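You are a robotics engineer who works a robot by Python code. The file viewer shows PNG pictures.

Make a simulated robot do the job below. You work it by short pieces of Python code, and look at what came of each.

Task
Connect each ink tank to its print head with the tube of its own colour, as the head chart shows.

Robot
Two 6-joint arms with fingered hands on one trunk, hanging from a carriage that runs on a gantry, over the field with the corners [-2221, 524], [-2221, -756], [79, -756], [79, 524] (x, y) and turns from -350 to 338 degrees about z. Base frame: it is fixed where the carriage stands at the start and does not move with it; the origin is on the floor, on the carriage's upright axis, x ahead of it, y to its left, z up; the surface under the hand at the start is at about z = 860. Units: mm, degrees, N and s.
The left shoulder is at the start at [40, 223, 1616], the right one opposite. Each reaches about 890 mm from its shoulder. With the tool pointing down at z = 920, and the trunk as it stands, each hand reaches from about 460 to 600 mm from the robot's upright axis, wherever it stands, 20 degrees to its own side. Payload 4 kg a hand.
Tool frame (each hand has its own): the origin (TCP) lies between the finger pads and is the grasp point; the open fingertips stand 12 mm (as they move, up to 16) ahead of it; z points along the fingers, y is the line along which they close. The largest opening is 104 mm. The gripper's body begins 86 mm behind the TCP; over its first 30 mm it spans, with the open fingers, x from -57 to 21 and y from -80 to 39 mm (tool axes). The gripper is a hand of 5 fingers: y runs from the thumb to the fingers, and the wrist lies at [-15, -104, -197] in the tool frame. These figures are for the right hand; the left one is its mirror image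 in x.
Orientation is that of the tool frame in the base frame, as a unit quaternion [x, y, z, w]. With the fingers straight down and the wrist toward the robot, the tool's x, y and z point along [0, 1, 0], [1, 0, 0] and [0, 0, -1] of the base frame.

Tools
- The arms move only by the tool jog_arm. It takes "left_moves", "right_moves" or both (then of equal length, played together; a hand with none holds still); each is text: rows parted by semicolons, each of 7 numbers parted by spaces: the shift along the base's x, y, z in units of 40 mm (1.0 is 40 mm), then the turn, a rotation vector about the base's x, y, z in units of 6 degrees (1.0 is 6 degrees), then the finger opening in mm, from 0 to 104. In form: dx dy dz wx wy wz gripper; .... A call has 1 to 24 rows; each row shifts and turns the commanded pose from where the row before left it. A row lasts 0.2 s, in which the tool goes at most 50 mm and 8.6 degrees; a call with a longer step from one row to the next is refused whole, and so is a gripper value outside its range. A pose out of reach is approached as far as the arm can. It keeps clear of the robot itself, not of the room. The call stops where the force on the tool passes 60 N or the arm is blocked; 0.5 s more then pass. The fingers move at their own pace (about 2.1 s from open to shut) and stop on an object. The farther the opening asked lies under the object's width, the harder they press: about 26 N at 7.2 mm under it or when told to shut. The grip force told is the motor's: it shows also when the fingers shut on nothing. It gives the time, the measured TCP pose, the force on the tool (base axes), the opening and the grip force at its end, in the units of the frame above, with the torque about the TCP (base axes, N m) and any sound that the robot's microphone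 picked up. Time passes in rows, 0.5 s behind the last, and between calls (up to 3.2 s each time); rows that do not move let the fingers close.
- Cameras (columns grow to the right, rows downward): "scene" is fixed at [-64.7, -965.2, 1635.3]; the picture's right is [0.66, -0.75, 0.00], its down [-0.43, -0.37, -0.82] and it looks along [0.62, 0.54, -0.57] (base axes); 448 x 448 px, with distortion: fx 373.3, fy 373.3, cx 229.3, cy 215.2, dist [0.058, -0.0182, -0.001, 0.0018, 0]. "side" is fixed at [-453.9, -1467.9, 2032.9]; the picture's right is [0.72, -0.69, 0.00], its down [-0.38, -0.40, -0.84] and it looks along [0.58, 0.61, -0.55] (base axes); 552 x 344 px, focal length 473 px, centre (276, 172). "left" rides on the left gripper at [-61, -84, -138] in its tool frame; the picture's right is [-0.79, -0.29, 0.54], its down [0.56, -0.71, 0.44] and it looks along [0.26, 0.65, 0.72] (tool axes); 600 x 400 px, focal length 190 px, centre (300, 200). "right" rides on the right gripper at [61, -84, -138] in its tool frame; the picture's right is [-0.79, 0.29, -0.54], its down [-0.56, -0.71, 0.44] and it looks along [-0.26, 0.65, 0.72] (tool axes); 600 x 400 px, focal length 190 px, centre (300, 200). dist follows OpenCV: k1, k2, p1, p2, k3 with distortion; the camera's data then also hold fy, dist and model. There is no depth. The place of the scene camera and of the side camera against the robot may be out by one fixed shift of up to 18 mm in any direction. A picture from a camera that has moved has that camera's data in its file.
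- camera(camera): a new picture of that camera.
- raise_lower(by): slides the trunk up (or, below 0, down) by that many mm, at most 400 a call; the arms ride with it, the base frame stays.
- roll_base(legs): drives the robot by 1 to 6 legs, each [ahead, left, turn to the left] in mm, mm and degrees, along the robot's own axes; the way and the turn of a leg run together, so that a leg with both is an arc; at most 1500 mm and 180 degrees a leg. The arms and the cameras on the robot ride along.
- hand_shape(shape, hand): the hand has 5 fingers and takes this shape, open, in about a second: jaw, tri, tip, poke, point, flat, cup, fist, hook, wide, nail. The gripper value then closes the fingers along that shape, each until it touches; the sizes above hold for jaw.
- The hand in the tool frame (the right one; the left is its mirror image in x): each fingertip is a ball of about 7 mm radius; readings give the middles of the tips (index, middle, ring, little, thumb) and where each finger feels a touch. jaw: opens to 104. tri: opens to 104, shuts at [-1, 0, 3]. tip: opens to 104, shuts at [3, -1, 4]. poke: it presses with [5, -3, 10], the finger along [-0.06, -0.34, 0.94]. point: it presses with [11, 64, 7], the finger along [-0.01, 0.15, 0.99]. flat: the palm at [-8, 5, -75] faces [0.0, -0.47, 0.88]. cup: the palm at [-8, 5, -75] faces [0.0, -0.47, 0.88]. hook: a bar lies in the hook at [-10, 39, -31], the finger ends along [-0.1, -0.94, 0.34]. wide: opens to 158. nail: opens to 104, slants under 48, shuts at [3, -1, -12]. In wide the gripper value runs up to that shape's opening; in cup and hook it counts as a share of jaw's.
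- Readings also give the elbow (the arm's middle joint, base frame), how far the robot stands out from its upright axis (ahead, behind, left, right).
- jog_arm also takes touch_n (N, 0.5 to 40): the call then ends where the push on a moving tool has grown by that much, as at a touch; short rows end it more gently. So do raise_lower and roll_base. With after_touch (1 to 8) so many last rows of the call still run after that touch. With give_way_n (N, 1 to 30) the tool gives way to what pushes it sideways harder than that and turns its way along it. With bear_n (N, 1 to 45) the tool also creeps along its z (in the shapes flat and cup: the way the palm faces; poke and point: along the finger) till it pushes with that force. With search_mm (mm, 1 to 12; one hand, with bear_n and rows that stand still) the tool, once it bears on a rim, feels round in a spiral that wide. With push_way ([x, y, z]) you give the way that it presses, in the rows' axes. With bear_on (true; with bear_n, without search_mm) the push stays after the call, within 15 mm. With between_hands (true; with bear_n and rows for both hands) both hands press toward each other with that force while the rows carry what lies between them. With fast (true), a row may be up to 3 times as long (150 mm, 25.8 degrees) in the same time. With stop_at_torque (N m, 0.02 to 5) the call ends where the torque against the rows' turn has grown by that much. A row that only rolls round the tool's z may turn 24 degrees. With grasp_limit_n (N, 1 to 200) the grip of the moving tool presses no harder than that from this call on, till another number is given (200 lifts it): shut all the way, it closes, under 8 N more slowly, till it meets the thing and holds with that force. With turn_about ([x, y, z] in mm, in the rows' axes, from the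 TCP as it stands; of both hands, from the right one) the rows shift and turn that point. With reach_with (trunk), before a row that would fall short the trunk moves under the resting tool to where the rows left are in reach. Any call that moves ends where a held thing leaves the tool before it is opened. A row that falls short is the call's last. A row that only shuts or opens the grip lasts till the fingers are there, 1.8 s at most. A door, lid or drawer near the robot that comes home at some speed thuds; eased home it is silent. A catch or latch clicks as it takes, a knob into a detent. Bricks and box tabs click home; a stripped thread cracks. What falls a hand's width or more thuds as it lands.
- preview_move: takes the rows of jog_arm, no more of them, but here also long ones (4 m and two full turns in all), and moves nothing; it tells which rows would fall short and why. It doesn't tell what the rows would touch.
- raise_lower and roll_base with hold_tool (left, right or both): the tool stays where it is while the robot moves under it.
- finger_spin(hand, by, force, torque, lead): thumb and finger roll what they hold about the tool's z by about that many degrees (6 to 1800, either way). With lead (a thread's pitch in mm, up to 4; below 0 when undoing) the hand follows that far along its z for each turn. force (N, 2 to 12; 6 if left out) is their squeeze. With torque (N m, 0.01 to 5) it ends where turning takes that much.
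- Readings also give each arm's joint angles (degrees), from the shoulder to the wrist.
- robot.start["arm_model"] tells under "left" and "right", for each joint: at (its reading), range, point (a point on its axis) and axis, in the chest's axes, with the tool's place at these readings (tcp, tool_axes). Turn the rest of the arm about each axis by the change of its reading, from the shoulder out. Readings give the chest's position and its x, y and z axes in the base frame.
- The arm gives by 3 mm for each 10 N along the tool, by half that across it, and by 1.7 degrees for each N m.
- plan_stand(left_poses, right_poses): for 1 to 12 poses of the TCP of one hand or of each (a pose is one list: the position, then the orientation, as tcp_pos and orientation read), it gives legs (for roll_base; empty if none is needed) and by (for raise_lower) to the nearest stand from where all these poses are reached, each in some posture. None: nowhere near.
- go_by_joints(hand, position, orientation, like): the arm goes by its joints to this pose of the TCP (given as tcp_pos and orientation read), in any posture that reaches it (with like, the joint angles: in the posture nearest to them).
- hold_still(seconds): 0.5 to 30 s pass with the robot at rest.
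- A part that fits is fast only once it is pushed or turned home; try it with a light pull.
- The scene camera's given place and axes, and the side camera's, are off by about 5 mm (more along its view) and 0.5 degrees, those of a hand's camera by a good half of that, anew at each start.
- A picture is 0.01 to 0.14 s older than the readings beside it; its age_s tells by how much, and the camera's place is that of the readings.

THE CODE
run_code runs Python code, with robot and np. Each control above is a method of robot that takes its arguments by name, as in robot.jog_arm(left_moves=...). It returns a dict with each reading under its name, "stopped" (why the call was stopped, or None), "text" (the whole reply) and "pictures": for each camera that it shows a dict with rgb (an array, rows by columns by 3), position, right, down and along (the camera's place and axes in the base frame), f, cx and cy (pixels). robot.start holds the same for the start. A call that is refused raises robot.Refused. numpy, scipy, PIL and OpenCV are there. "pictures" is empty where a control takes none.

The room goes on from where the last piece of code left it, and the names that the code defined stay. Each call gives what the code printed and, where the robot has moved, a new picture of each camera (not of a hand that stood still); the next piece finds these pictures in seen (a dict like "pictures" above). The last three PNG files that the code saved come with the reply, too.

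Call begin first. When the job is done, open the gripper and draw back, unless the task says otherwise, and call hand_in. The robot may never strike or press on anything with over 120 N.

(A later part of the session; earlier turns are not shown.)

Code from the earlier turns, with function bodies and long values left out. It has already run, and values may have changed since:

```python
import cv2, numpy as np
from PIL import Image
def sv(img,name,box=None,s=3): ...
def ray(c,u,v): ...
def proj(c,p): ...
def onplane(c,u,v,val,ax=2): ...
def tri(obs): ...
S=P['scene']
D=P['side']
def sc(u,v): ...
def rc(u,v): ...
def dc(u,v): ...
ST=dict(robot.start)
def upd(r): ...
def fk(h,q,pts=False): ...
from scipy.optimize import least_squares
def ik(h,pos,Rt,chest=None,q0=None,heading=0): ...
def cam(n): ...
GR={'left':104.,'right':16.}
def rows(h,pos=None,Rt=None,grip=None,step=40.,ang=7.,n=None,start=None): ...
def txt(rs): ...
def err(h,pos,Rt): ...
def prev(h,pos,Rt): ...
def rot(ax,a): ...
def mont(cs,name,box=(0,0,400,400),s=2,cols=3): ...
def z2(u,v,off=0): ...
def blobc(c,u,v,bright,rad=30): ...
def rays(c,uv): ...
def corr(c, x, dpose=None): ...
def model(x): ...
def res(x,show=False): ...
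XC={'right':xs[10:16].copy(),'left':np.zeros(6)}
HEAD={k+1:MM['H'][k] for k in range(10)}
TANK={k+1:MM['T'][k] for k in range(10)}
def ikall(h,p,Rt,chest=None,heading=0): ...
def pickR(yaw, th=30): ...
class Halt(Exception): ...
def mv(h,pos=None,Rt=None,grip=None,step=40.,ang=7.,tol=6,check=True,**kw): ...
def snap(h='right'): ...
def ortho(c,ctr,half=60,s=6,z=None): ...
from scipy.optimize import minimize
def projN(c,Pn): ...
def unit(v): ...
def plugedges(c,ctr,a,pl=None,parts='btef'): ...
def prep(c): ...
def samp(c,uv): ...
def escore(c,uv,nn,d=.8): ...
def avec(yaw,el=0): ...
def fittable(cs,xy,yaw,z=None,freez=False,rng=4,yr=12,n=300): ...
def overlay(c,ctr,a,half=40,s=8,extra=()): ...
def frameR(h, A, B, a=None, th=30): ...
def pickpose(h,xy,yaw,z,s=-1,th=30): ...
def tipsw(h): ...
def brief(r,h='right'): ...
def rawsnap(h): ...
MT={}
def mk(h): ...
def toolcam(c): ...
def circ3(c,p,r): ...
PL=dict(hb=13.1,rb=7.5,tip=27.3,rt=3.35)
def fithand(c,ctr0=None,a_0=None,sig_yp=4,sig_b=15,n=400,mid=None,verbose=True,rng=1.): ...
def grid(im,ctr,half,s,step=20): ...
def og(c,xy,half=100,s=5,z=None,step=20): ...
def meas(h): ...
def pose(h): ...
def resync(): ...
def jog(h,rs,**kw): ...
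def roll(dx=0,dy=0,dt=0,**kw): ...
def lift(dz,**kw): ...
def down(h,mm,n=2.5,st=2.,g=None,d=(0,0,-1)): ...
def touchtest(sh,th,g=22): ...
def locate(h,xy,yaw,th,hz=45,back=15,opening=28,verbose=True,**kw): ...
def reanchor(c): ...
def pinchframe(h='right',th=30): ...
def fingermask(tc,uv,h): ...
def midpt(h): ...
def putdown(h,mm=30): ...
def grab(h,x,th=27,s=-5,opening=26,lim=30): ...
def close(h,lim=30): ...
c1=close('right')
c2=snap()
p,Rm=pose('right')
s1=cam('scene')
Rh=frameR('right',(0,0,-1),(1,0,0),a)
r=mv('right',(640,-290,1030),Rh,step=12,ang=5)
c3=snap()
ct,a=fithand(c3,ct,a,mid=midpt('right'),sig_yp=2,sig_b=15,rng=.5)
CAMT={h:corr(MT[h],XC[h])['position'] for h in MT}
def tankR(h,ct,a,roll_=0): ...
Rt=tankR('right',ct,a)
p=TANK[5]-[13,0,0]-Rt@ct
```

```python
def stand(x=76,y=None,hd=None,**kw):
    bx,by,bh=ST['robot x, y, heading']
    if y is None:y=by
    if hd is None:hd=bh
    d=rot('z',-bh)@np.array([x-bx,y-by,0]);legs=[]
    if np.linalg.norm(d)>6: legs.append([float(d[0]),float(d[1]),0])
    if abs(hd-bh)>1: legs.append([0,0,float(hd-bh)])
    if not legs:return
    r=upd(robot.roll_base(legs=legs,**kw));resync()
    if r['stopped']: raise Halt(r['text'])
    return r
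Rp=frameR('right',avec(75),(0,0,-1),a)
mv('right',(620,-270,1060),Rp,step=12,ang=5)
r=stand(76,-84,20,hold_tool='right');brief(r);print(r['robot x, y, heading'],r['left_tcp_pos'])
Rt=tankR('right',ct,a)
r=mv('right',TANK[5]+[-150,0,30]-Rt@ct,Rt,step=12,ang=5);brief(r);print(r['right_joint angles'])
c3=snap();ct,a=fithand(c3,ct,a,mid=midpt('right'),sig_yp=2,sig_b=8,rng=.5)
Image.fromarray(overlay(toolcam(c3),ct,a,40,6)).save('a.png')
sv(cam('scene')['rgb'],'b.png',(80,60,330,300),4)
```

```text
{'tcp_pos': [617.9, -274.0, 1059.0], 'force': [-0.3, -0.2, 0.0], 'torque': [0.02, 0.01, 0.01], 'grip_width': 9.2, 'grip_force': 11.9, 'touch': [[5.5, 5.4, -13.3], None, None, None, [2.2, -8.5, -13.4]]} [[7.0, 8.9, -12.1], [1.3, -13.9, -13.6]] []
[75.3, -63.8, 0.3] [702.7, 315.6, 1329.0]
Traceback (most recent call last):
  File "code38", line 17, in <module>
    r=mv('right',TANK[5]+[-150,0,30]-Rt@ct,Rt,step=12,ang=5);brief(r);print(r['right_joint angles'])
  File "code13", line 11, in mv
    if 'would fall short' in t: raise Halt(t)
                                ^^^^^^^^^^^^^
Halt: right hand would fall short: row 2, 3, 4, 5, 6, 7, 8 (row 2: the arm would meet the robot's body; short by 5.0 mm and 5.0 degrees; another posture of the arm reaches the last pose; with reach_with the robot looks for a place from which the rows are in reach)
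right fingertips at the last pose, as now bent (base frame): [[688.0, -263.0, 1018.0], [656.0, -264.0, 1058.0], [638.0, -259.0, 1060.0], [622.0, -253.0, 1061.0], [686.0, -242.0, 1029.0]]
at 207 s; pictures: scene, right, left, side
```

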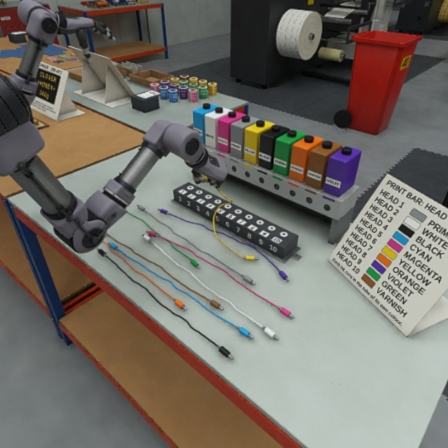

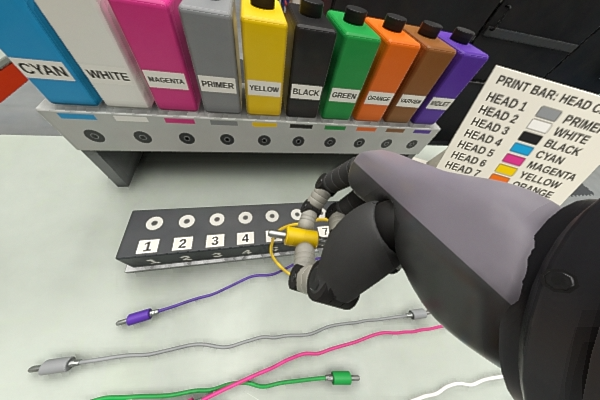

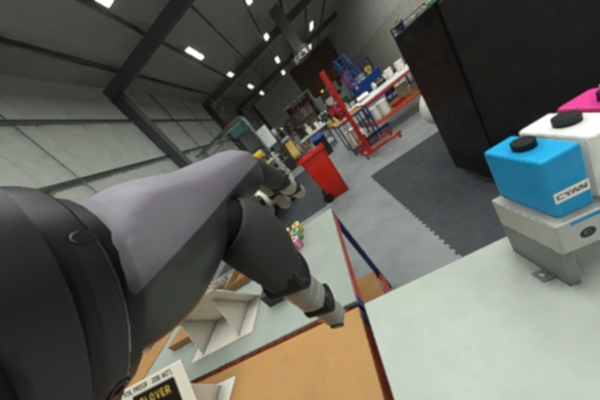

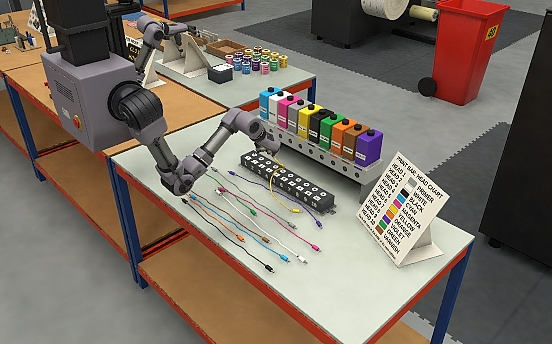

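```python
def stand(x=76,y=None,hd=None,turnfirst=True,**kw):
    bx,by,bh=ST['robot x, y, heading']
    if y is None:y=by
    if hd is None:hd=bh
    legs=[];turn=[[0,0,float(hd-bh)]] if abs(hd-bh)>1 else []
    d=rot('z',-(hd if turnfirst and turn else bh))@np.array([x-bx,y-by,0])
    tr=[[float(d[0]),float(d[1]),0]] if np.linalg.norm(d)>6 else []
    legs=turn+tr if turnfirst else tr+turn
    if not legs:return
    r=upd(robot.roll_base(legs=legs,**kw));resync()
    b=r['robot x, y, heading']
    if r['stopped'] or np.hypot(b[0]-x,b[1]-y)>20 or abs(b[2]-hd)>3: raise Halt(r['text'])
    return r
r=stand(74,-70,20,hold_tool='right');brief(r);print(r['robot x, y, heading'],r['left_tcp_pos'],r['right_joint angles'])
Rt=tankR('right',ct,a)
r=mv('right',TANK[5]+[-130,0,30]-Rt@ct,Rt,step=12,ang=5);brief(r);print(r['right_joint angles'])
c3=snap();ct,a=fithand(c3,ct,a,mid=midpt('right'),sig_yp=2,sig_b=8,rng=.5)
Image.fromarray(overlay(toolcam(c3),ct,a,40,6)).save('a.png')
sv(cam('scene')['rgb'],'b.png',(80,60,330,300),4)
```

```text
{'tcp_pos': [617.9, -273.4, 1059.7], 'force': [0.0, 0.7, 0.2], 'torque': [-0.01, -0.02, -0.01], 'grip_width': 8.2, 'grip_force': 11.6, 'touch': [[6.1, 5.2, -13.6], None, None, None, [1.8, -8.6, -12.9]]} [[7.0, 8.9, -12.1], [-0.5, -13.6, -13.3]] []
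[74.3, -73.8, 19.2] [541.5, 493.3, 1331.0] [-8.1, 29.8, 0.0, 128.0, 11.7, -82.5, 71.7]
{'tcp_pos': [709.2, -251.3, 1012.0], 'force': [-1.1, -0.7, -0.1], 'torque': [0.01, -0.02, 0.04], 'grip_width': 7.5, 'grip_force': 11.9, 'touch': [[4.6, 5.2, -13.1], None, None, None, [0.1, -9.4, -13.4]]} [[6.9, 8.3, -11.8], [-1.4, -13.5, -12.9]] []
[20.5, 7.9, 0.0, 93.0, -8.3, -105.6, 127.5]
inhand ctr [  3.5  -2.5 -11.4] a [0.821, -0.212, 0.53] tip [25.9 -8.3  3.1] d [-1.6 -0.3  1.7 -1.3  7.8] score 4.76 yaw -0.1 tilt 1.4
at 215 s; pictures: scene, right, left, side, a.png, b.png
```

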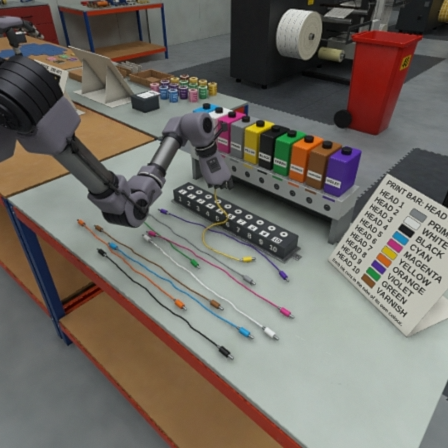

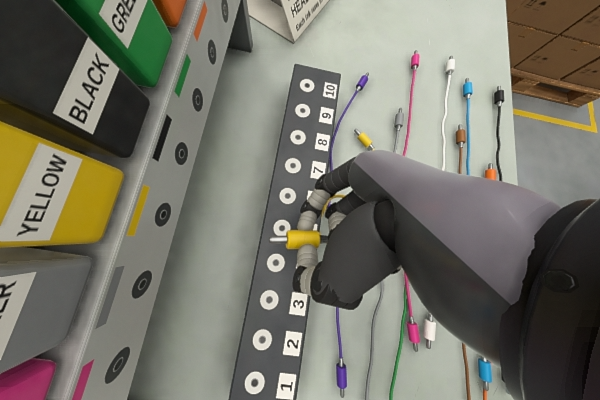

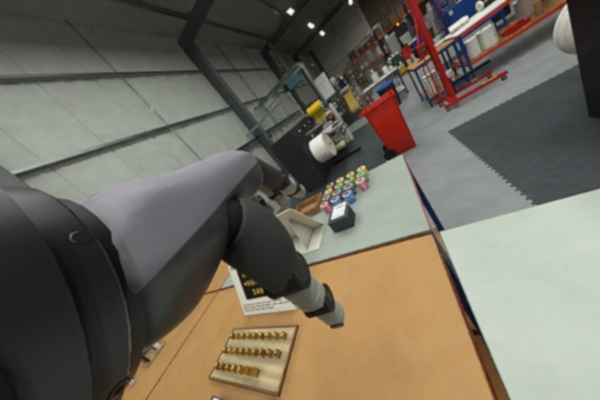

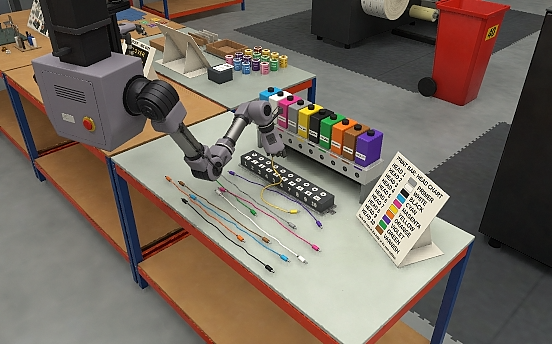

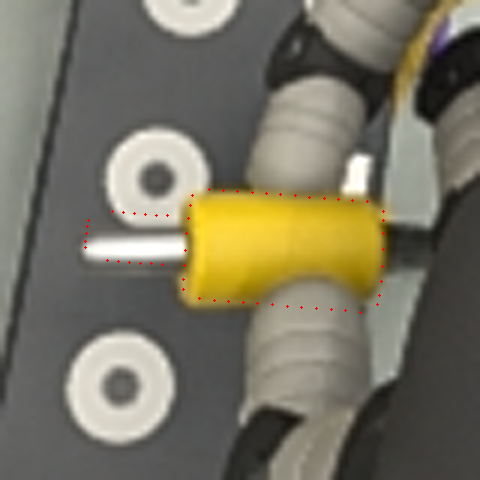

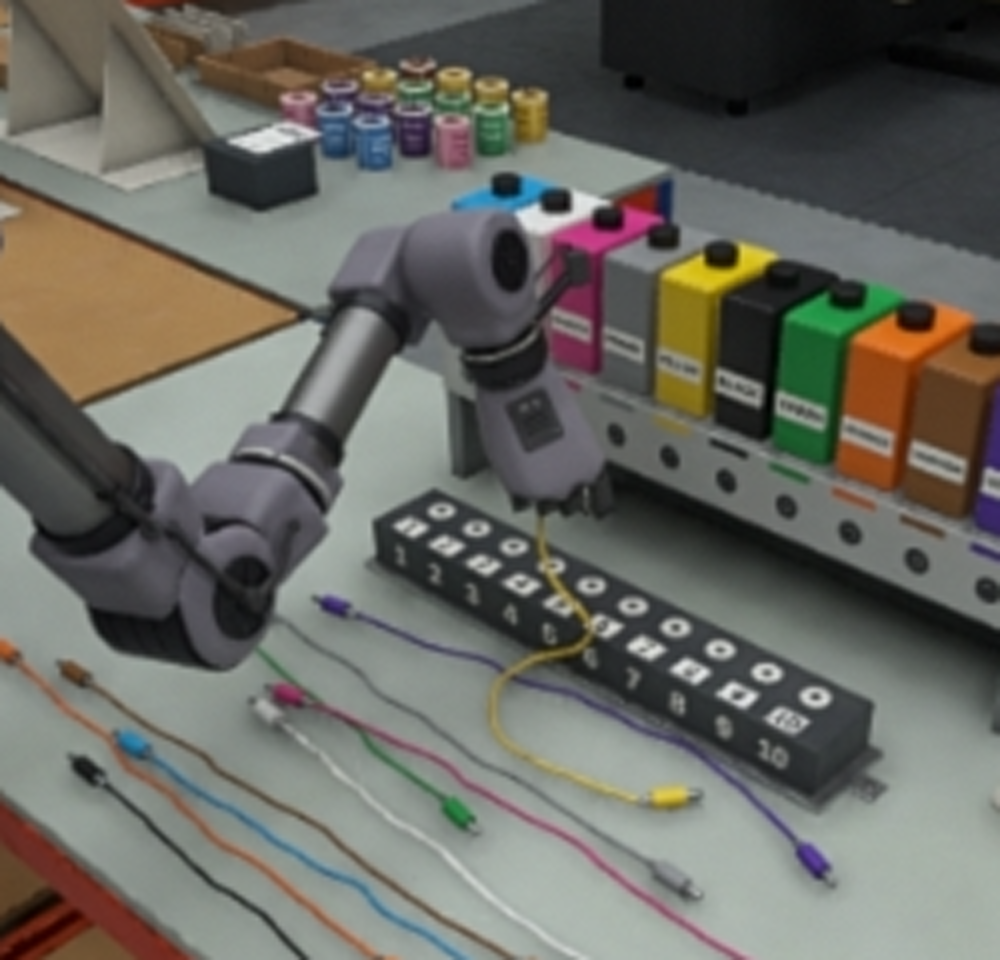

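```python
ang=np.linspace(0,2*np.pi,32,endpoint=False)
def ringpts(nm,k,r):
    if nm=='H': return HEAD[k]+r*np.c_[np.cos(ang),np.sin(ang),0*ang]
    return TANK[k]+r*np.c_[0*ang,np.cos(ang),np.sin(ang)]
def findrings(c,rng=4):
    out=[];L=prep(c)
    for nm,D_,r,sg in(('H',HEAD,11.5,1),('T',TANK,11.,-1)):
        n=np.array([0,0,1.]) if nm=='H' else np.array([-1.,0,0])
        for k,p in D_.items():
            v=c['position']-p
            if (-v)@c['along']<30 or unit(v)@n<.2: continue
            uv=projN(c,ringpts(nm,k,r))
            if uv.min()<rng+2 or uv[:,0].max()>597-rng or uv[:,1].max()>397-rng: continue
            t=np.roll(uv,-1,0)-np.roll(uv,1,0);t/=np.linalg.norm(t,axis=1,keepdims=True);nn=np.c_[-t[:,1],t[:,0]]
            if ((uv-uv.mean(0))*nn).sum()<0: nn=-nn
            if np.min(np.abs(((uv-uv.mean(0))*nn).sum(1)))<1.6: continue
            def g(d): return sg*(samp(c,uv+d-.8*nn)[:,0]-samp(c,uv+d+.8*nn)[:,0])
            gs=np.arange(-rng,rng+.1,1.);best=max(((np.mean(np.clip(g(np.array([i,j])),-30,40)),i,j) for i in gs for j in gs))
            s=minimize(lambda d:-np.mean(np.clip(g(d),-30,70)),best[1:],method='Nelder-Mead',options=dict(initial_simplex=np.array(best[1:])+np.array([[0,0],[.5,0],[0,.5]]),xatol=.02,fatol=.01))
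            gg=g(s.x)
            if np.percentile(gg,12)>(14 if nm=='H' else 8): out.append((nm,k,projN(c,p)[0]+s.x))
    return out
def localize(c,verbose=True):
    rs=findrings(c)
    if len(rs)<2:
        if verbose:print('localize: only',len(rs),'rings')
        return c,None
    Pw=np.array([(HEAD if nm=='H' else TANK)[k] for nm,k,_ in rs]);U=np.array([u for _,_,u in rs])
    def f(x):
        d=corr(c,np.zeros(6),x);return np.r_[((projN(d,Pw)-U)/.15).ravel(),x[:3]/.25,x[3:]/1.5]
    s=least_squares(f,np.zeros(6),loss='soft_l1');d=corr(c,np.zeros(6),s.x)
    t=corr(MT[c['hand']],XC[c['hand']]);Mt=np.array([t['right'],t['down'],t['along']]).T;Mw=np.array([d['right'],d['down'],d['along']]).T
    Rm=Mw@Mt.T;p=d['position']-Rm@t['position'];d['vpose']=(p,Rm)
    if verbose:print('rings',''.join('%s%d '%r[:2] for r in rs),'rms %.2f'%np.sqrt(np.mean((projN(d,Pw)-U)**2)),'tcp shift',p-c['pose'][0],'rot',np.round(s.x[:3],2).tolist())
    return d,p-c['pose'][0]
d,sh=localize(reanchor(c3))
a=unit([.86,-.24,.45]);ct=np.array([4.5,-2.3,-11.7])
Rt=tankR('right',ct,a)
r=mv('right',TANK[5]+[-52,0,0]-Rt@ct,Rt,step=10,ang=5);brief(r);print(r['right_joint angles'])
c3=reanchor(snap());ct,a=fithand(c3,ct,a,mid=midpt('right'),sig_yp=3,sig_b=8,rng=.5)
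d,sh=localize(c3)
Image.fromarray(overlay(toolcam(c3),ct,a,40,10)).save('a.png')
sv(cam('scene')['rgb'],'b.png',(170,90,290,230),7)
```

```text
rings H2 H3 H4 H6 H7 H8 H9 H10 T3 T4 T5 T6 T7 T8  rms 0.10 tcp shift [ 0.9  2.1 -0. ] rot [0.02, -0.0, 0.17]
{'tcp_pos': [785.3, -250.1, 979.3], 'force': [0.3, 0.9, -0.1], 'torque': [0.01, 0.04, 0.06], 'grip_width': 7.5, 'grip_force': 11.9, 'touch': [[4.4, 4.6, -13.5], None, None, None, [-0.2, -8.5, -14.2]]} [[6.9, 8.3, -11.8], [-1.4, -13.5, -12.9]] []
[32.1, 8.0, 0.0, 68.1, -9.9, -91.8, 130.9]
inhand ctr [  3.1  -2.2 -11.2] a [0.77, -0.262, 0.581] tip [24.1 -9.4  4.7] d [-1.  -0.3  1.1 -2.6  8.8] score 4.75 yaw -3.5 tilt 5.0
rings H2 H3 H8 H9 H10 T4 T5 T6  rms 0.11 tcp shift [-0.   1.8 -0.5] rot [-0.11, 0.09, 0.08]
at 221 s; pictures: scene, right, side, a.png, b.png
```

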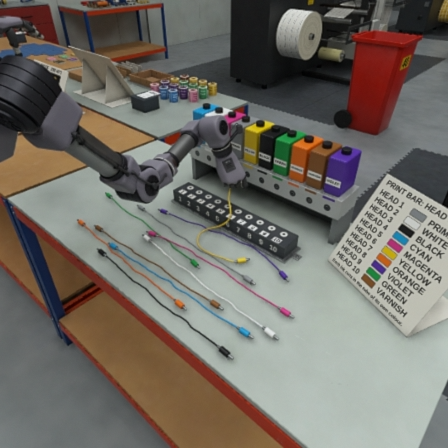

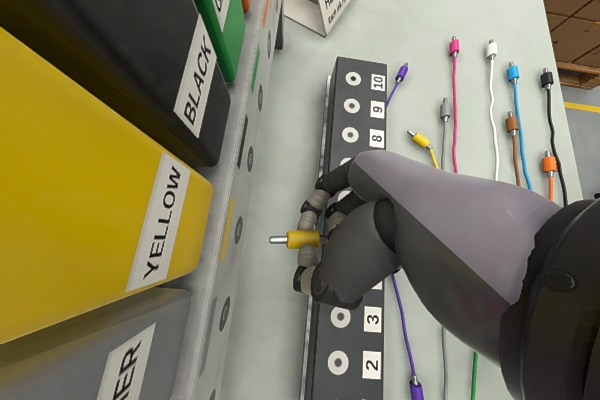

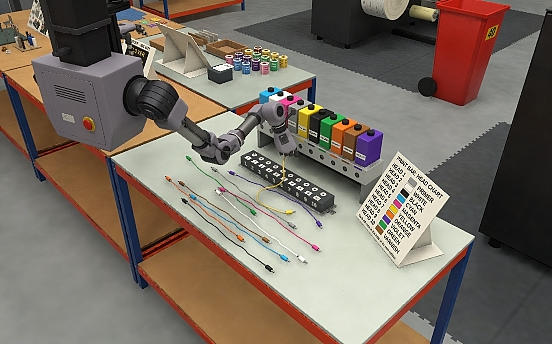

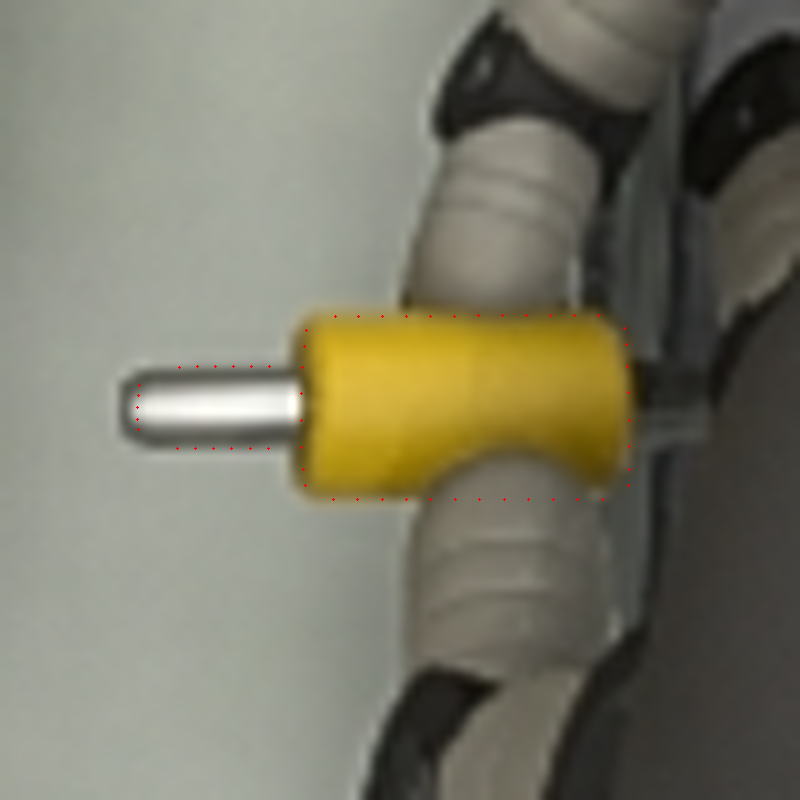

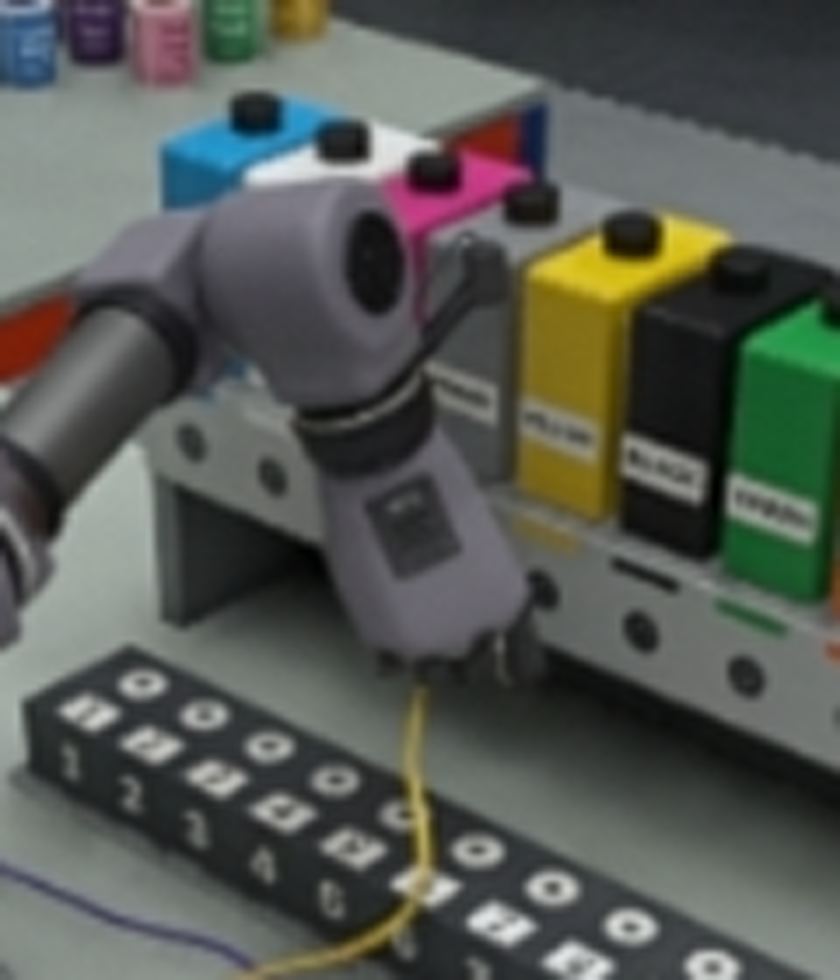

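```python
NB,NT,NE,NF=24,12,16,5
def edgeg(tc,uv,nn,ctr_uv,ax_uv,d):
    # orient normals outward
    rel=uv-ctr_uv;s=rel@ax_uv;perp=rel-np.outer(s,ax_uv)
    out=np.where(np.arange(len(uv))[:,None]<NB+NT,perp,np.outer(s,ax_uv))
    nn=nn*np.sign((nn*out).sum(1))[:,None]
    o=samp(tc,uv+d*nn);i=samp(tc,uv-d*nn);df=o-i
    g=np.linalg.norm(df,axis=1)
    tip=np.zeros(len(uv),bool);tip[NB:NB+NT]=True;tip[-NF:]=True
    g=np.where(tip,np.maximum(df[:,0],0)+.5*np.linalg.norm(df[:,1:],axis=1),g)
    return np.sqrt(g+2)
def fithand(c,ctr0=None,a_0=None,sig_yp=6,sig_b=2,n=300,mid=None,verbose=True,rng=1.):
    h=c['hand'];tc=toolcam(c);pc,a0,yp,b=pinchframe(h)
    if mid is None: mid=midpt(h)
    if ctr0 is None:ctr0=mid+3*a_0
    ft=np.array(ST[h+'_fingertips']);e1=unit(yp-(yp@a_0)*a_0);e2=np.cross(a_0,e1)*(1 if h=='right' else -1)
    w=unit(mid-tc['position'])
    def un(x): return ctr0+x[0]*a_0+x[1]*e1+x[2]*e2,unit(a_0+np.tan(np.radians(x[3]))*e1+np.tan(np.radians(x[4]))*e2)
    def f(x,d=.7):
        ct,a=un(x);uv,nn=plugedges(tc,ct,a);ok=fingermask(tc,uv,h)
        q=projN(tc,np.array([ct,ct+a]))
        g=np.where(ok,edgeg(tc,uv,nn,q[0],unit(q[1]-q[0]),d*(1 if h=='right' else 1.6)),3.5)
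        off=(ct-mid)-((ct-mid)@a)*a
        return -g.mean()+.03*((off@w/.7)**2+(np.linalg.norm(off)/4)**2+(x[3]/sig_yp)**2+(x[4]/sig_b)**2)
    rs=np.random.RandomState(1);sg=np.array([4,2,.7,sig_yp*1.5,sig_b])*rng
    cand=[np.zeros(5)]+[sg*rs.uniform(-1,1,5) for _ in range(n)];cand.sort(key=lambda x:f(x,1.3))
    sols=[minimize(f,x,method='Nelder-Mead',options=dict(initial_simplex=np.vstack([x,x+np.diag([1,1,1,3,2])]),xatol=.03,fatol=5e-4)) for x in cand[:4]]
    s=min(sols,key=lambda s:s.fun);ct,a=un(s.x)
    if verbose:print('inhand ctr',ct,'a',np.round(a,3).tolist(),'tip',ct+a*PL['tip'],'s %.1f'%((ct-mid)@a),'score %.2f'%-s.fun,'yaw %.1f theta %.1f'%(np.degrees(np.arcsin(a@yp)),30+np.degrees(np.arctan2(a@b,a@a0))))
    return ct,a
for th in(16,22,28,34):
    ct,a=fithand(c3,a_0=pinchframe('right',th)[1],sig_b=.5)
for c in (c1,c2): fithand(c,a_0=pinchframe('right',22)[1],sig_b=10,mid=np.array([3.2,-2.4,-12.4]))
fithand(c3,a_0=pinchframe('right',22)[1],sig_b=10)
ct,a=fithand(c3,a_0=pinchframe('right',23)[1],sig_b=2)
Image.fromarray(overlay(toolcam(c3),ct,a,40,10)).save('a.png')
```

```text
inhand ctr [  4.3  -3.1 -11.4] a [0.865, -0.419, 0.277] tip [ 27.9 -14.5  -3.9] s 1.9 score 4.54 yaw -11.2 theta 15.9
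inhand ctr [  4.2  -2.9 -11.3] a [0.847, -0.373, 0.378] tip [ 27.3 -13.1  -1. ] s 1.8 score 4.68 yaw -8.8 theta 21.9
inhand ctr [  4.2  -2.9 -11.3] a [0.818, -0.325, 0.475] tip [ 26.5 -11.8   1.6] s 1.8 score 4.83 yaw -6.4 theta 28.0
inhand ctr [  4.2  -2.8 -11.3] a [0.778, -0.278, 0.563] tip [ 25.5 -10.4   4.1] s 1.8 score 4.63 yaw -4.3 theta 33.8
inhand ctr [  5.   -2.5 -11.7] a [0.853, -0.247, 0.46] tip [28.3 -9.2  0.9] s 1.9 score 4.96 yaw -1.6 theta 26.8
inhand ctr [  5.4  -2.2 -11.4] a [0.871, -0.217, 0.442] tip [29.2 -8.1  0.7] s 2.4 score 5.31 yaw 0.3 theta 25.6
inhand ctr [  4.2  -2.9 -11.2] a [0.816, -0.32, 0.482] tip [ 26.4 -11.6   1.9] s 1.8 score 4.82 yaw -6.2 theta 28.4
inhand ctr [  4.2  -2.9 -11.3] a [0.833, -0.348, 0.429] tip [ 27.  -12.4   0.4] s 1.8 score 4.73 yaw -7.5 theta 25.1
at 221 s; pictures: a.png
```

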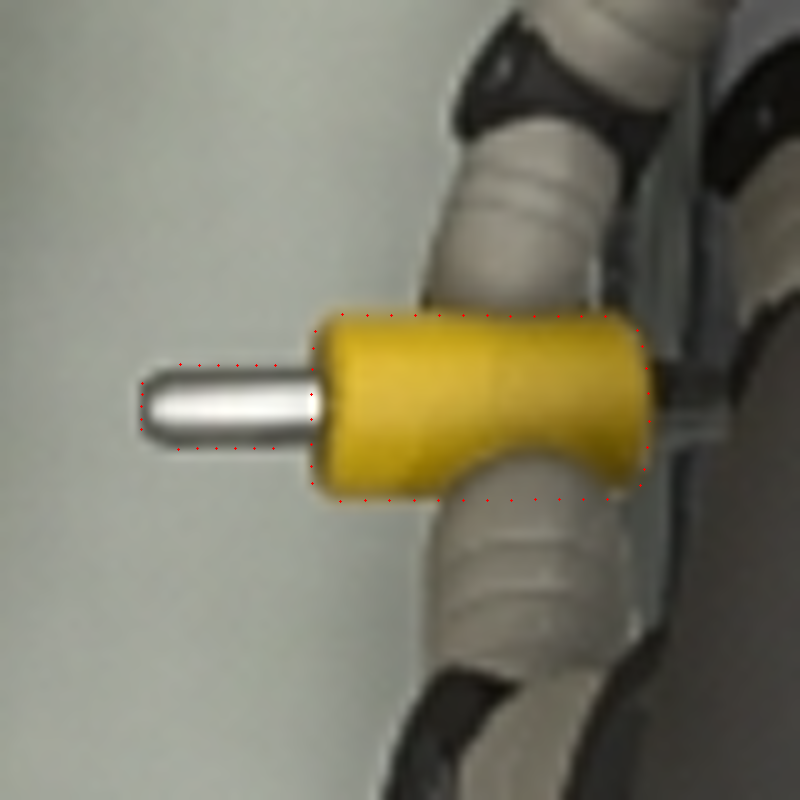

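```python
def sz(u,v): return (40+(u+.5)/3-.5,80+(v+.5)/3-.5)
def dz_(u,v): return (140+(u+.5)/4-.5,70+(v+.5)/4-.5)
obsS=[(TANK[1],sz(471,219)),(TANK[2],sz(507,234)),(TANK[3],sz(543,249)),(TANK[4],sz(582,266)),(TANK[5],sz(622,283)),(TANK[6],sz(665,300)),(TANK[7],sz(710,320)),(TANK[8],sz(758,339)),(TANK[9],sz(808,360)),(TANK[10],sz(861,383)),(HEAD[10],sz(731,462)),(HEAD[9],sz(694,445)),(HEAD[8],sz(659,427)),(HEAD[7],sz(626,410)),(HEAD[6],sz(594,395)),(np.array([657,71.6,867.5]),sz(329,335)),(np.array([569.7,122.3,867.5]),sz(249,348))]
obsD=[(TANK[1],dz_(487,226)),(TANK[2],dz_(524,244)),(TANK[3],dz_(562,263)),(TANK[4],dz_(601,283)),(TANK[5],dz_(641,304)),(TANK[6],dz_(683,325)),(TANK[7],dz_(727,347)),(TANK[8],dz_(772,370)),(TANK[9],dz_(819,394)),(TANK[10],dz_(868,419)),(HEAD[10],dz_(733,495)),(HEAD[9],dz_(699,477)),(HEAD[8],dz_(666,458)),(HEAD[7],dz_(633,440)),(HEAD[6],dz_(602,422)),(np.array([657,71.6,867.5]),dz_(326,346)),(np.array([569.7,122.3,867.5]),dz_(240,357))]
FX={}
for nm,c0_,ob in(('scene',S,obsS),('side',D,obsD)):
    def f(x):
        d=corr(c0_,np.zeros(6),x);return np.r_[np.concatenate([(proj(d,p)-u)/.3 for p,u in ob]),x[:3]/.6,x[3:]/15]
    s=least_squares(f,np.zeros(6));FX[nm]=s.x;print(nm,s.x,np.abs(s.fun[:-6]*.3).max())
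def fcam(n): return corr(cam(n),np.zeros(6),FX[n])
d,_=localize(c3)
ims=[]
for n,sc_ in(('scene',14),('side',14)):
    c=fcam(n);u,v=proj(c,d['position']);u0,v0=int(u)-25,int(v)-25
    im=cv2.resize(c['rgb'][v0:v0+50,u0:u0+50],None,fx=sc_,fy=sc_,interpolation=cv2.INTER_CUBIC)
    for q,col in((d['position'],(255,0,0)),(d['position']-20*d['along'],(0,255,0)),(d['position']+[10,0,0],(0,0,255)),(d['position']+[0,0,-10],(255,255,0))):
        cv2.circle(im,tuple(((proj(c,q)-[u0,v0]+.5)*sc_).astype(int).tolist()),4,col,-1)
    ims.append(im)
Image.fromarray(np.hstack(ims)).save('a.png');print(d['position'])
```

```text
scene [ -0.8  -0.3   0.2  -3.9   9.5 -17.8] 0.42510945166532116
side [ -0.4  -0.1  -0.   -5.5  12.2 -16.6] 0.4036973058793194
rings H2 H3 H8 H9 H10 T4 T5 T6  rms 0.11 tcp shift [-0.   1.8 -0.5] rot [-0.11, 0.09, 0.08]
[ 800.6 -251.4 1152.3]
at 225 s; pictures: a.png
```

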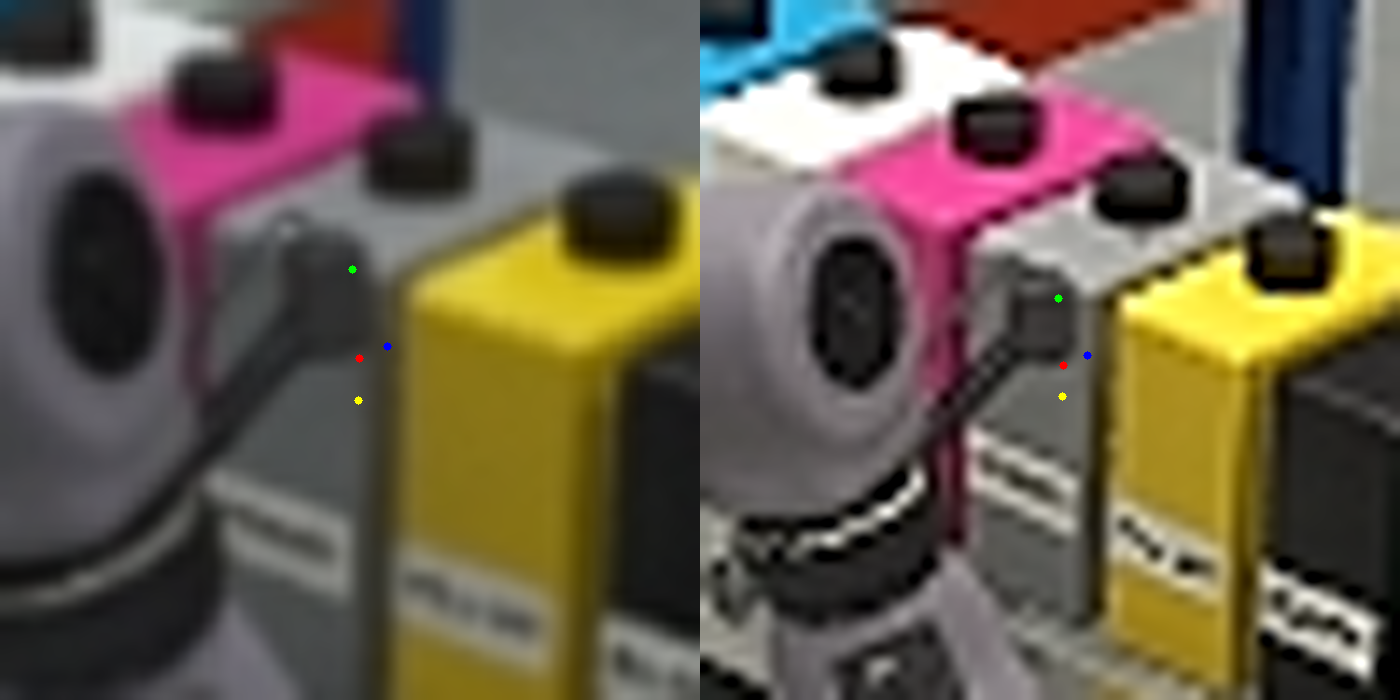

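```python
def tipworld(d,ct,a):
    p,Rm=d.get('vpose',d['pose']);return p+Rm@(ct+a*PL['tip']),Rm@a
def align(h,sock,A,Rt,ct,a,d,gap,off=(0,0,0),step=8):
    # move so that the tip stands gap before the socket; uses the picture's offset between map and readings
    p,Rm=d['pose'];pv,Rv=d.get('vpose',d['pose'])
    Rc=(Rm@Rv.T)@Rt
    tgt=sock+np.array(off)-A*gap-Rt@(ct+a*PL['tip'])+(p-pv)
    return mv(h,tgt,Rc,step=step,ang=3,check=False)
ct,a=fithand(c3,a_0=pinchframe('right',25)[1],sig_b=2)
A=np.array([1.,0,0]);Rt=tankR('right',ct,a)
align('right',TANK[5],A,Rt,ct,a,d,6)
c4=reanchor(snap());ct,a=fithand(c4,ct,a,sig_yp=3,sig_b=.5,rng=.5);d,_=localize(c4)
t,aw=tipworld(d,ct,a);print('tip-sock',t-TANK[5],np.round(aw,3).tolist(),'cam',d['position'])
p,Rm=d.get('vpose',d['pose'])
Image.fromarray(overlay(d,p+Rm@ct,aw,40,10,[ringpts('T',5,4)[::4],ringpts('T',5,11)[::2]])).save('a.png')
```

```text
inhand ctr [  4.2  -3.  -11.4] a [0.828, -0.336, 0.449] tip [ 26.8 -12.2   0.9] s 1.8 score 4.78 yaw -6.9 theta 26.3
inhand ctr [  4.3  -3.  -11.6] a [0.827, -0.335, 0.451] tip [ 26.9 -12.2   0.7] s 2.7 score 4.57 yaw -6.9 theta 26.4
rings H2 H8 H9 H10  rms 0.03 tcp shift [0.7 2.4 0.2] rot [0.04, -0.05, -0.01]
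tip-sock [-6.2  0.9  0.7] [1.0, -0.001, -0.0] cam [ 825.  -252.9 1153. ]
at 230 s; pictures: scene, right, side, a.png
```

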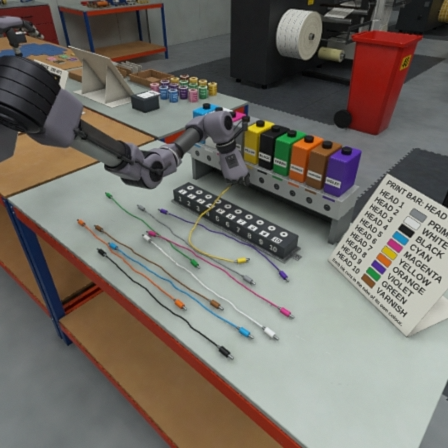

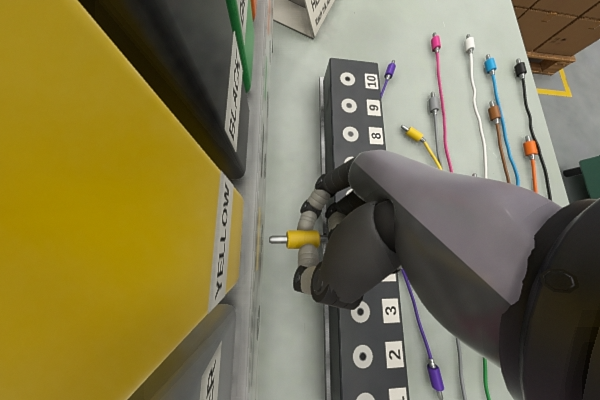

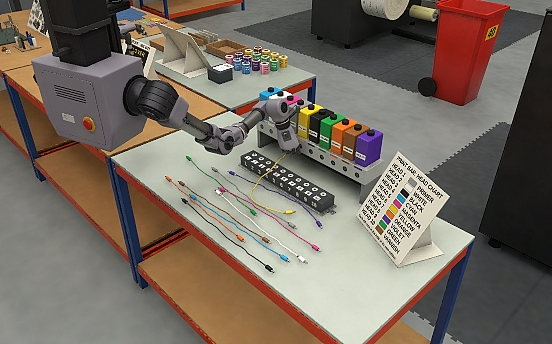

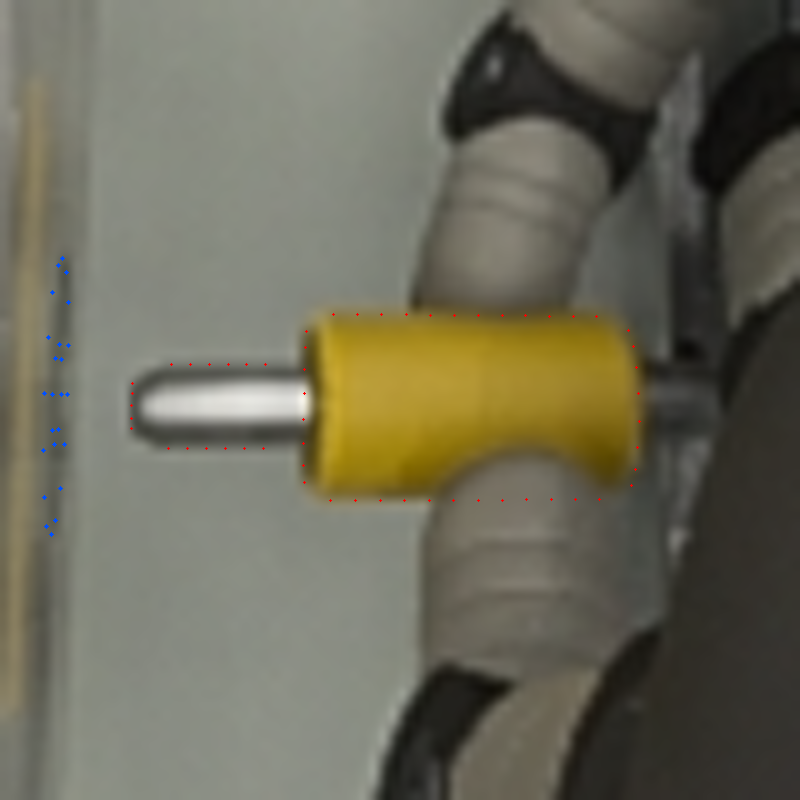

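```python
def rel(h,d,**kw):
    d=np.array(d,float);n=max(1,int(np.ceil(np.linalg.norm(d)/kw.pop('step',8))))
    return jog(h,[[*(d/n/40),0,0,0,GR[h]]]*n,**kw)
rel('right',(2,-.9,-.5))
p0=pose('right')[0]
r=down('right',20,2.5,st=1.,d=A);brief(r);print('moved',meas('right')[0]-p0)
c5=reanchor(snap());d,_=localize(c5);t,aw=tipworld(d,ct,a);print('tip-sock',t-TANK[5])
p,Rm=d.get('vpose',d['pose'])
Image.fromarray(overlay(d,p+Rm@ct,aw,40,10,[ringpts('T',5,4)[::4],ringpts('T',5,11)[::2]])).save('a.png')
```

```text
{'tcp_pos': [811.3, -253.5, 979.9], 'force': [-1.5, 0.1, -0.5], 'torque': [0.03, -0.02, 0.0], 'grip_width': 7.0, 'grip_force': 15.6, 'touch': [[4.8, 5.2, -11.7], None, None, None, [-0.2, -8.6, -13.4]]} [[6.8, 8.2, -12.1], [-2.0, -13.0, -13.9]] ["stopped in row 8 (right hand): the force on the tool changed by as much as was asked; the commanded pose now lies on the row's line, as far along as the tool got"]
moved [ 4.3 -0.8 -0.4]
rings H2 H3 H8 H9 H10  rms 0.04 tcp shift [0.6 2.1 0.2] rot [-0.05, -0.04, -0.02]
tip-sock [ 0.4 -0.8 -0. ]
at 233 s; pictures: scene, right, side, a.png
```

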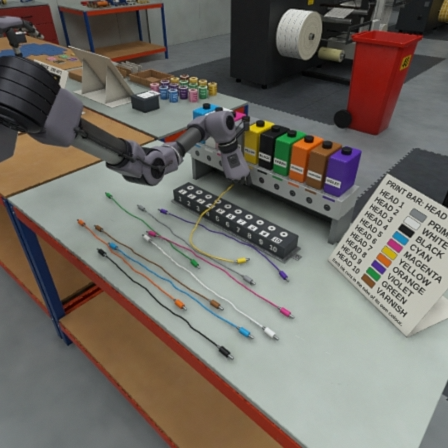

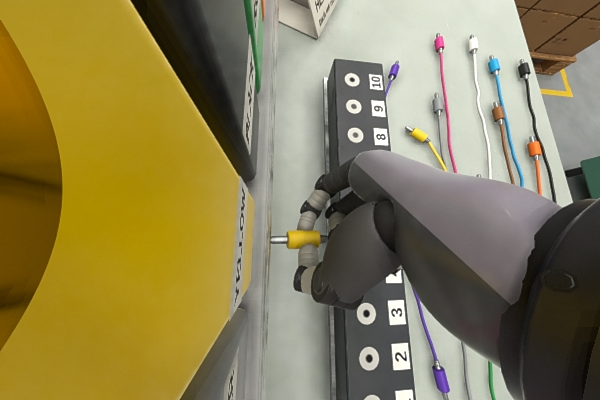

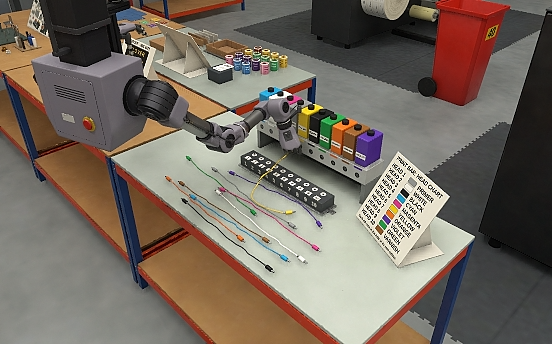

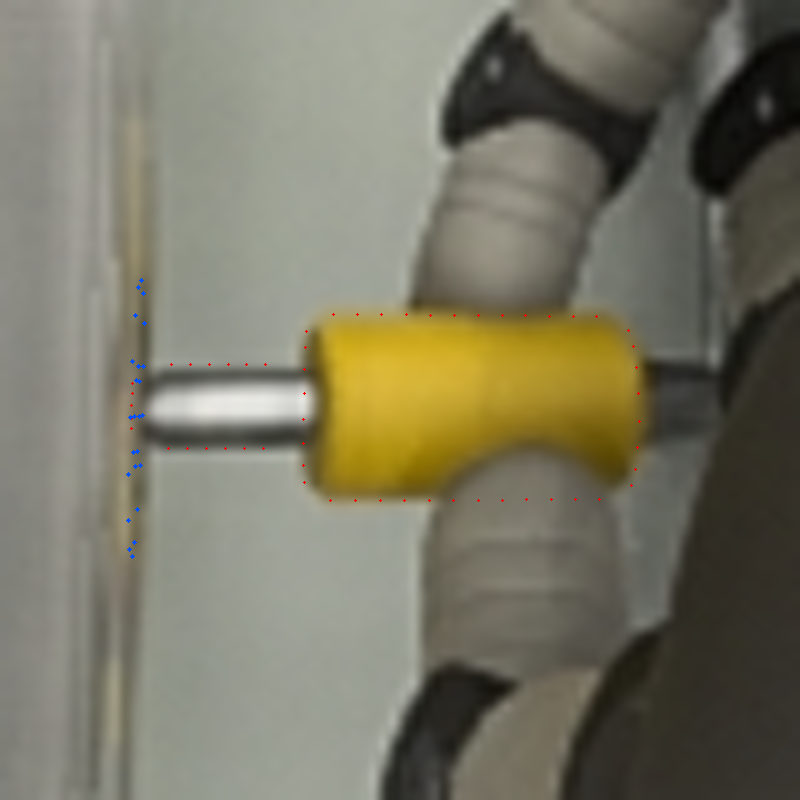

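```python
def peck(h,A,shift,back=2.5,fw=8,n=2.5):
    rel(h,-A*back);rel(h,shift);p0=pose(h)[0]
    r=down(h,back+fw,n,st=1.,d=A);dep=(meas(h)[0]-p0)@A-back
    print('peck',np.round(shift,1),'depth %.1f'%dep,'stopped',bool(r['stopped']),r[h+'_force'],r[h+'_grip_force'])
    return dep
zc=0
for z in(-2.2,2.2,-4.4,4.4):
    dep=peck('right',A,np.array([0,.6 if zc==0 else 0,z-zc]));zc=z
    if dep>2.5:break
c5=reanchor(snap());d,_=localize(c5);t,aw=tipworld(d,ct,a);print('tip-sock',t-TANK[5])
p,Rm=d.get('vpose',d['pose'])
Image.fromarray(overlay(d,p+Rm@ct,aw,40,10,[ringpts('T',5,4)[::4],ringpts('T',5,11)[::2]])).save('a.png')
```

```text
peck [ 0.   0.6 -2.2] depth 3.5 stopped True [-1.4, -0.4, -1.4] 18.9
rings H2 H3 H8 H9 H10  rms 0.03 tcp shift [ 0.4  1.5 -0.3] rot [-0.07, -0.04, -0.1]
tip-sock [ 4.3 -0.8 -2.6]
at 236 s; pictures: scene, right, side, a.png
```

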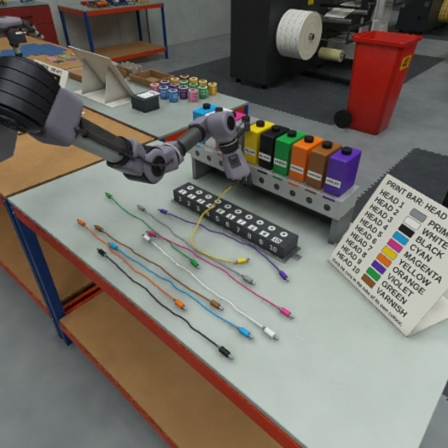

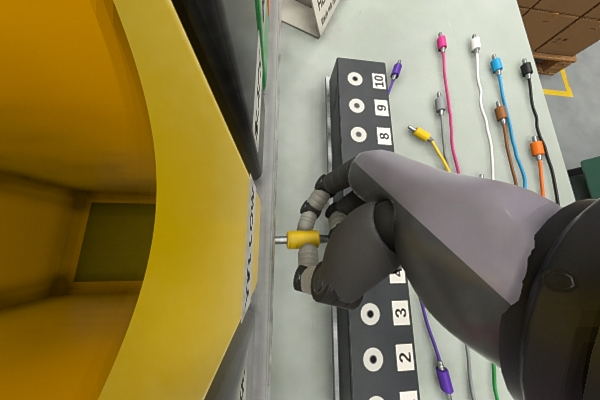

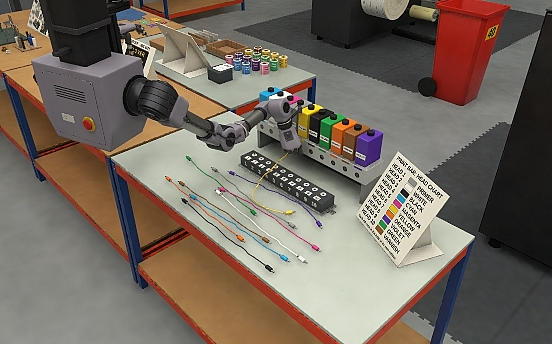

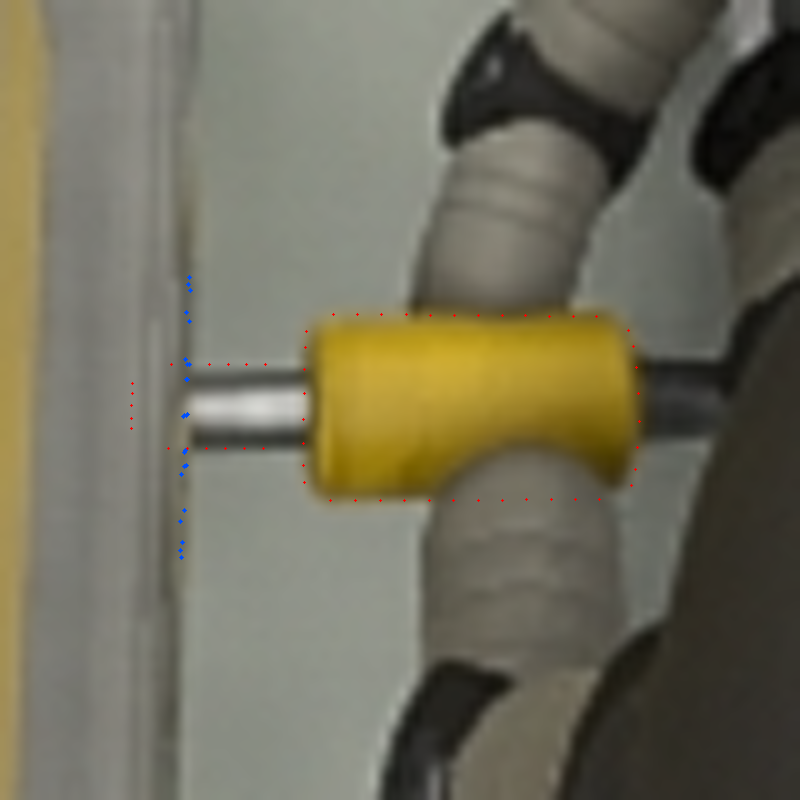

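```python
def still(h,n=3):
    return jog(h,[[0,0,0,0,0,0,GR[h]]]*n)
def mf(h,r): return np.array(r.get(h+'_mean force',r[h+'_force']))
print(mf('right',still('right')))
rel('right',(0,.3,-.7))
p0=meas('right')[0]
for i in range(8):
    r=jog('right',[[1.5/40,0,0,0,0,0,0]]+[[0,0,0,0,0,0,0]]*3)
    F=mf('right',r);print(i,meas('right')[0]-p0,F,r['right_grip_force'],r['right_grip_width'])
    if -F[0]>9:break
c5=reanchor(snap());d,_=localize(c5);t,aw=tipworld(d,ct,a);print('tip-sock',t-TANK[5])
p,Rm=d.get('vpose',d['pose'])
Image.fromarray(overlay(d,p+Rm@ct,aw,40,10,[ringpts('T',5,4)[::4],ringpts('T',5,11)[::2]])).save('a.png')
```

```text
[-0.5 -0.5 -1.3]
0 [ 0.2  0.8 -0.7] [-1.5 -0.6 -0.9] 11.3 7.0
1 [ 1.6  0.8 -0.7] [-4.2 -0.8 -0.7] 25.8 7.0
2 [ 2.7  0.  -1. ] [-4.5 -1.8 -1.6] 26.0 7.0
3 [ 3.   0.1 -1.3] [-6.2 -2.  -1.1] 26.2 7.0
4 [ 4.2  1.  -1.4] [-5.5 -1.8 -0.8] 26.2 7.0
5 [ 4.5  0.9 -1.8] [-8.1 -0.8  0.3] 25.9 6.8
6 [ 6.5  0.1 -1. ] [-10.8  -0.6   1.5] 25.8 7.4
rings H2 H3 H8 H9 H10  rms 0.02 tcp shift [-1.1  0.5 -0.6] rot [-0.04, 0.06, -0.11]
tip-sock [ 9.9 -1.2 -4.5]
at 244 s; pictures: scene, right, side, a.png
```

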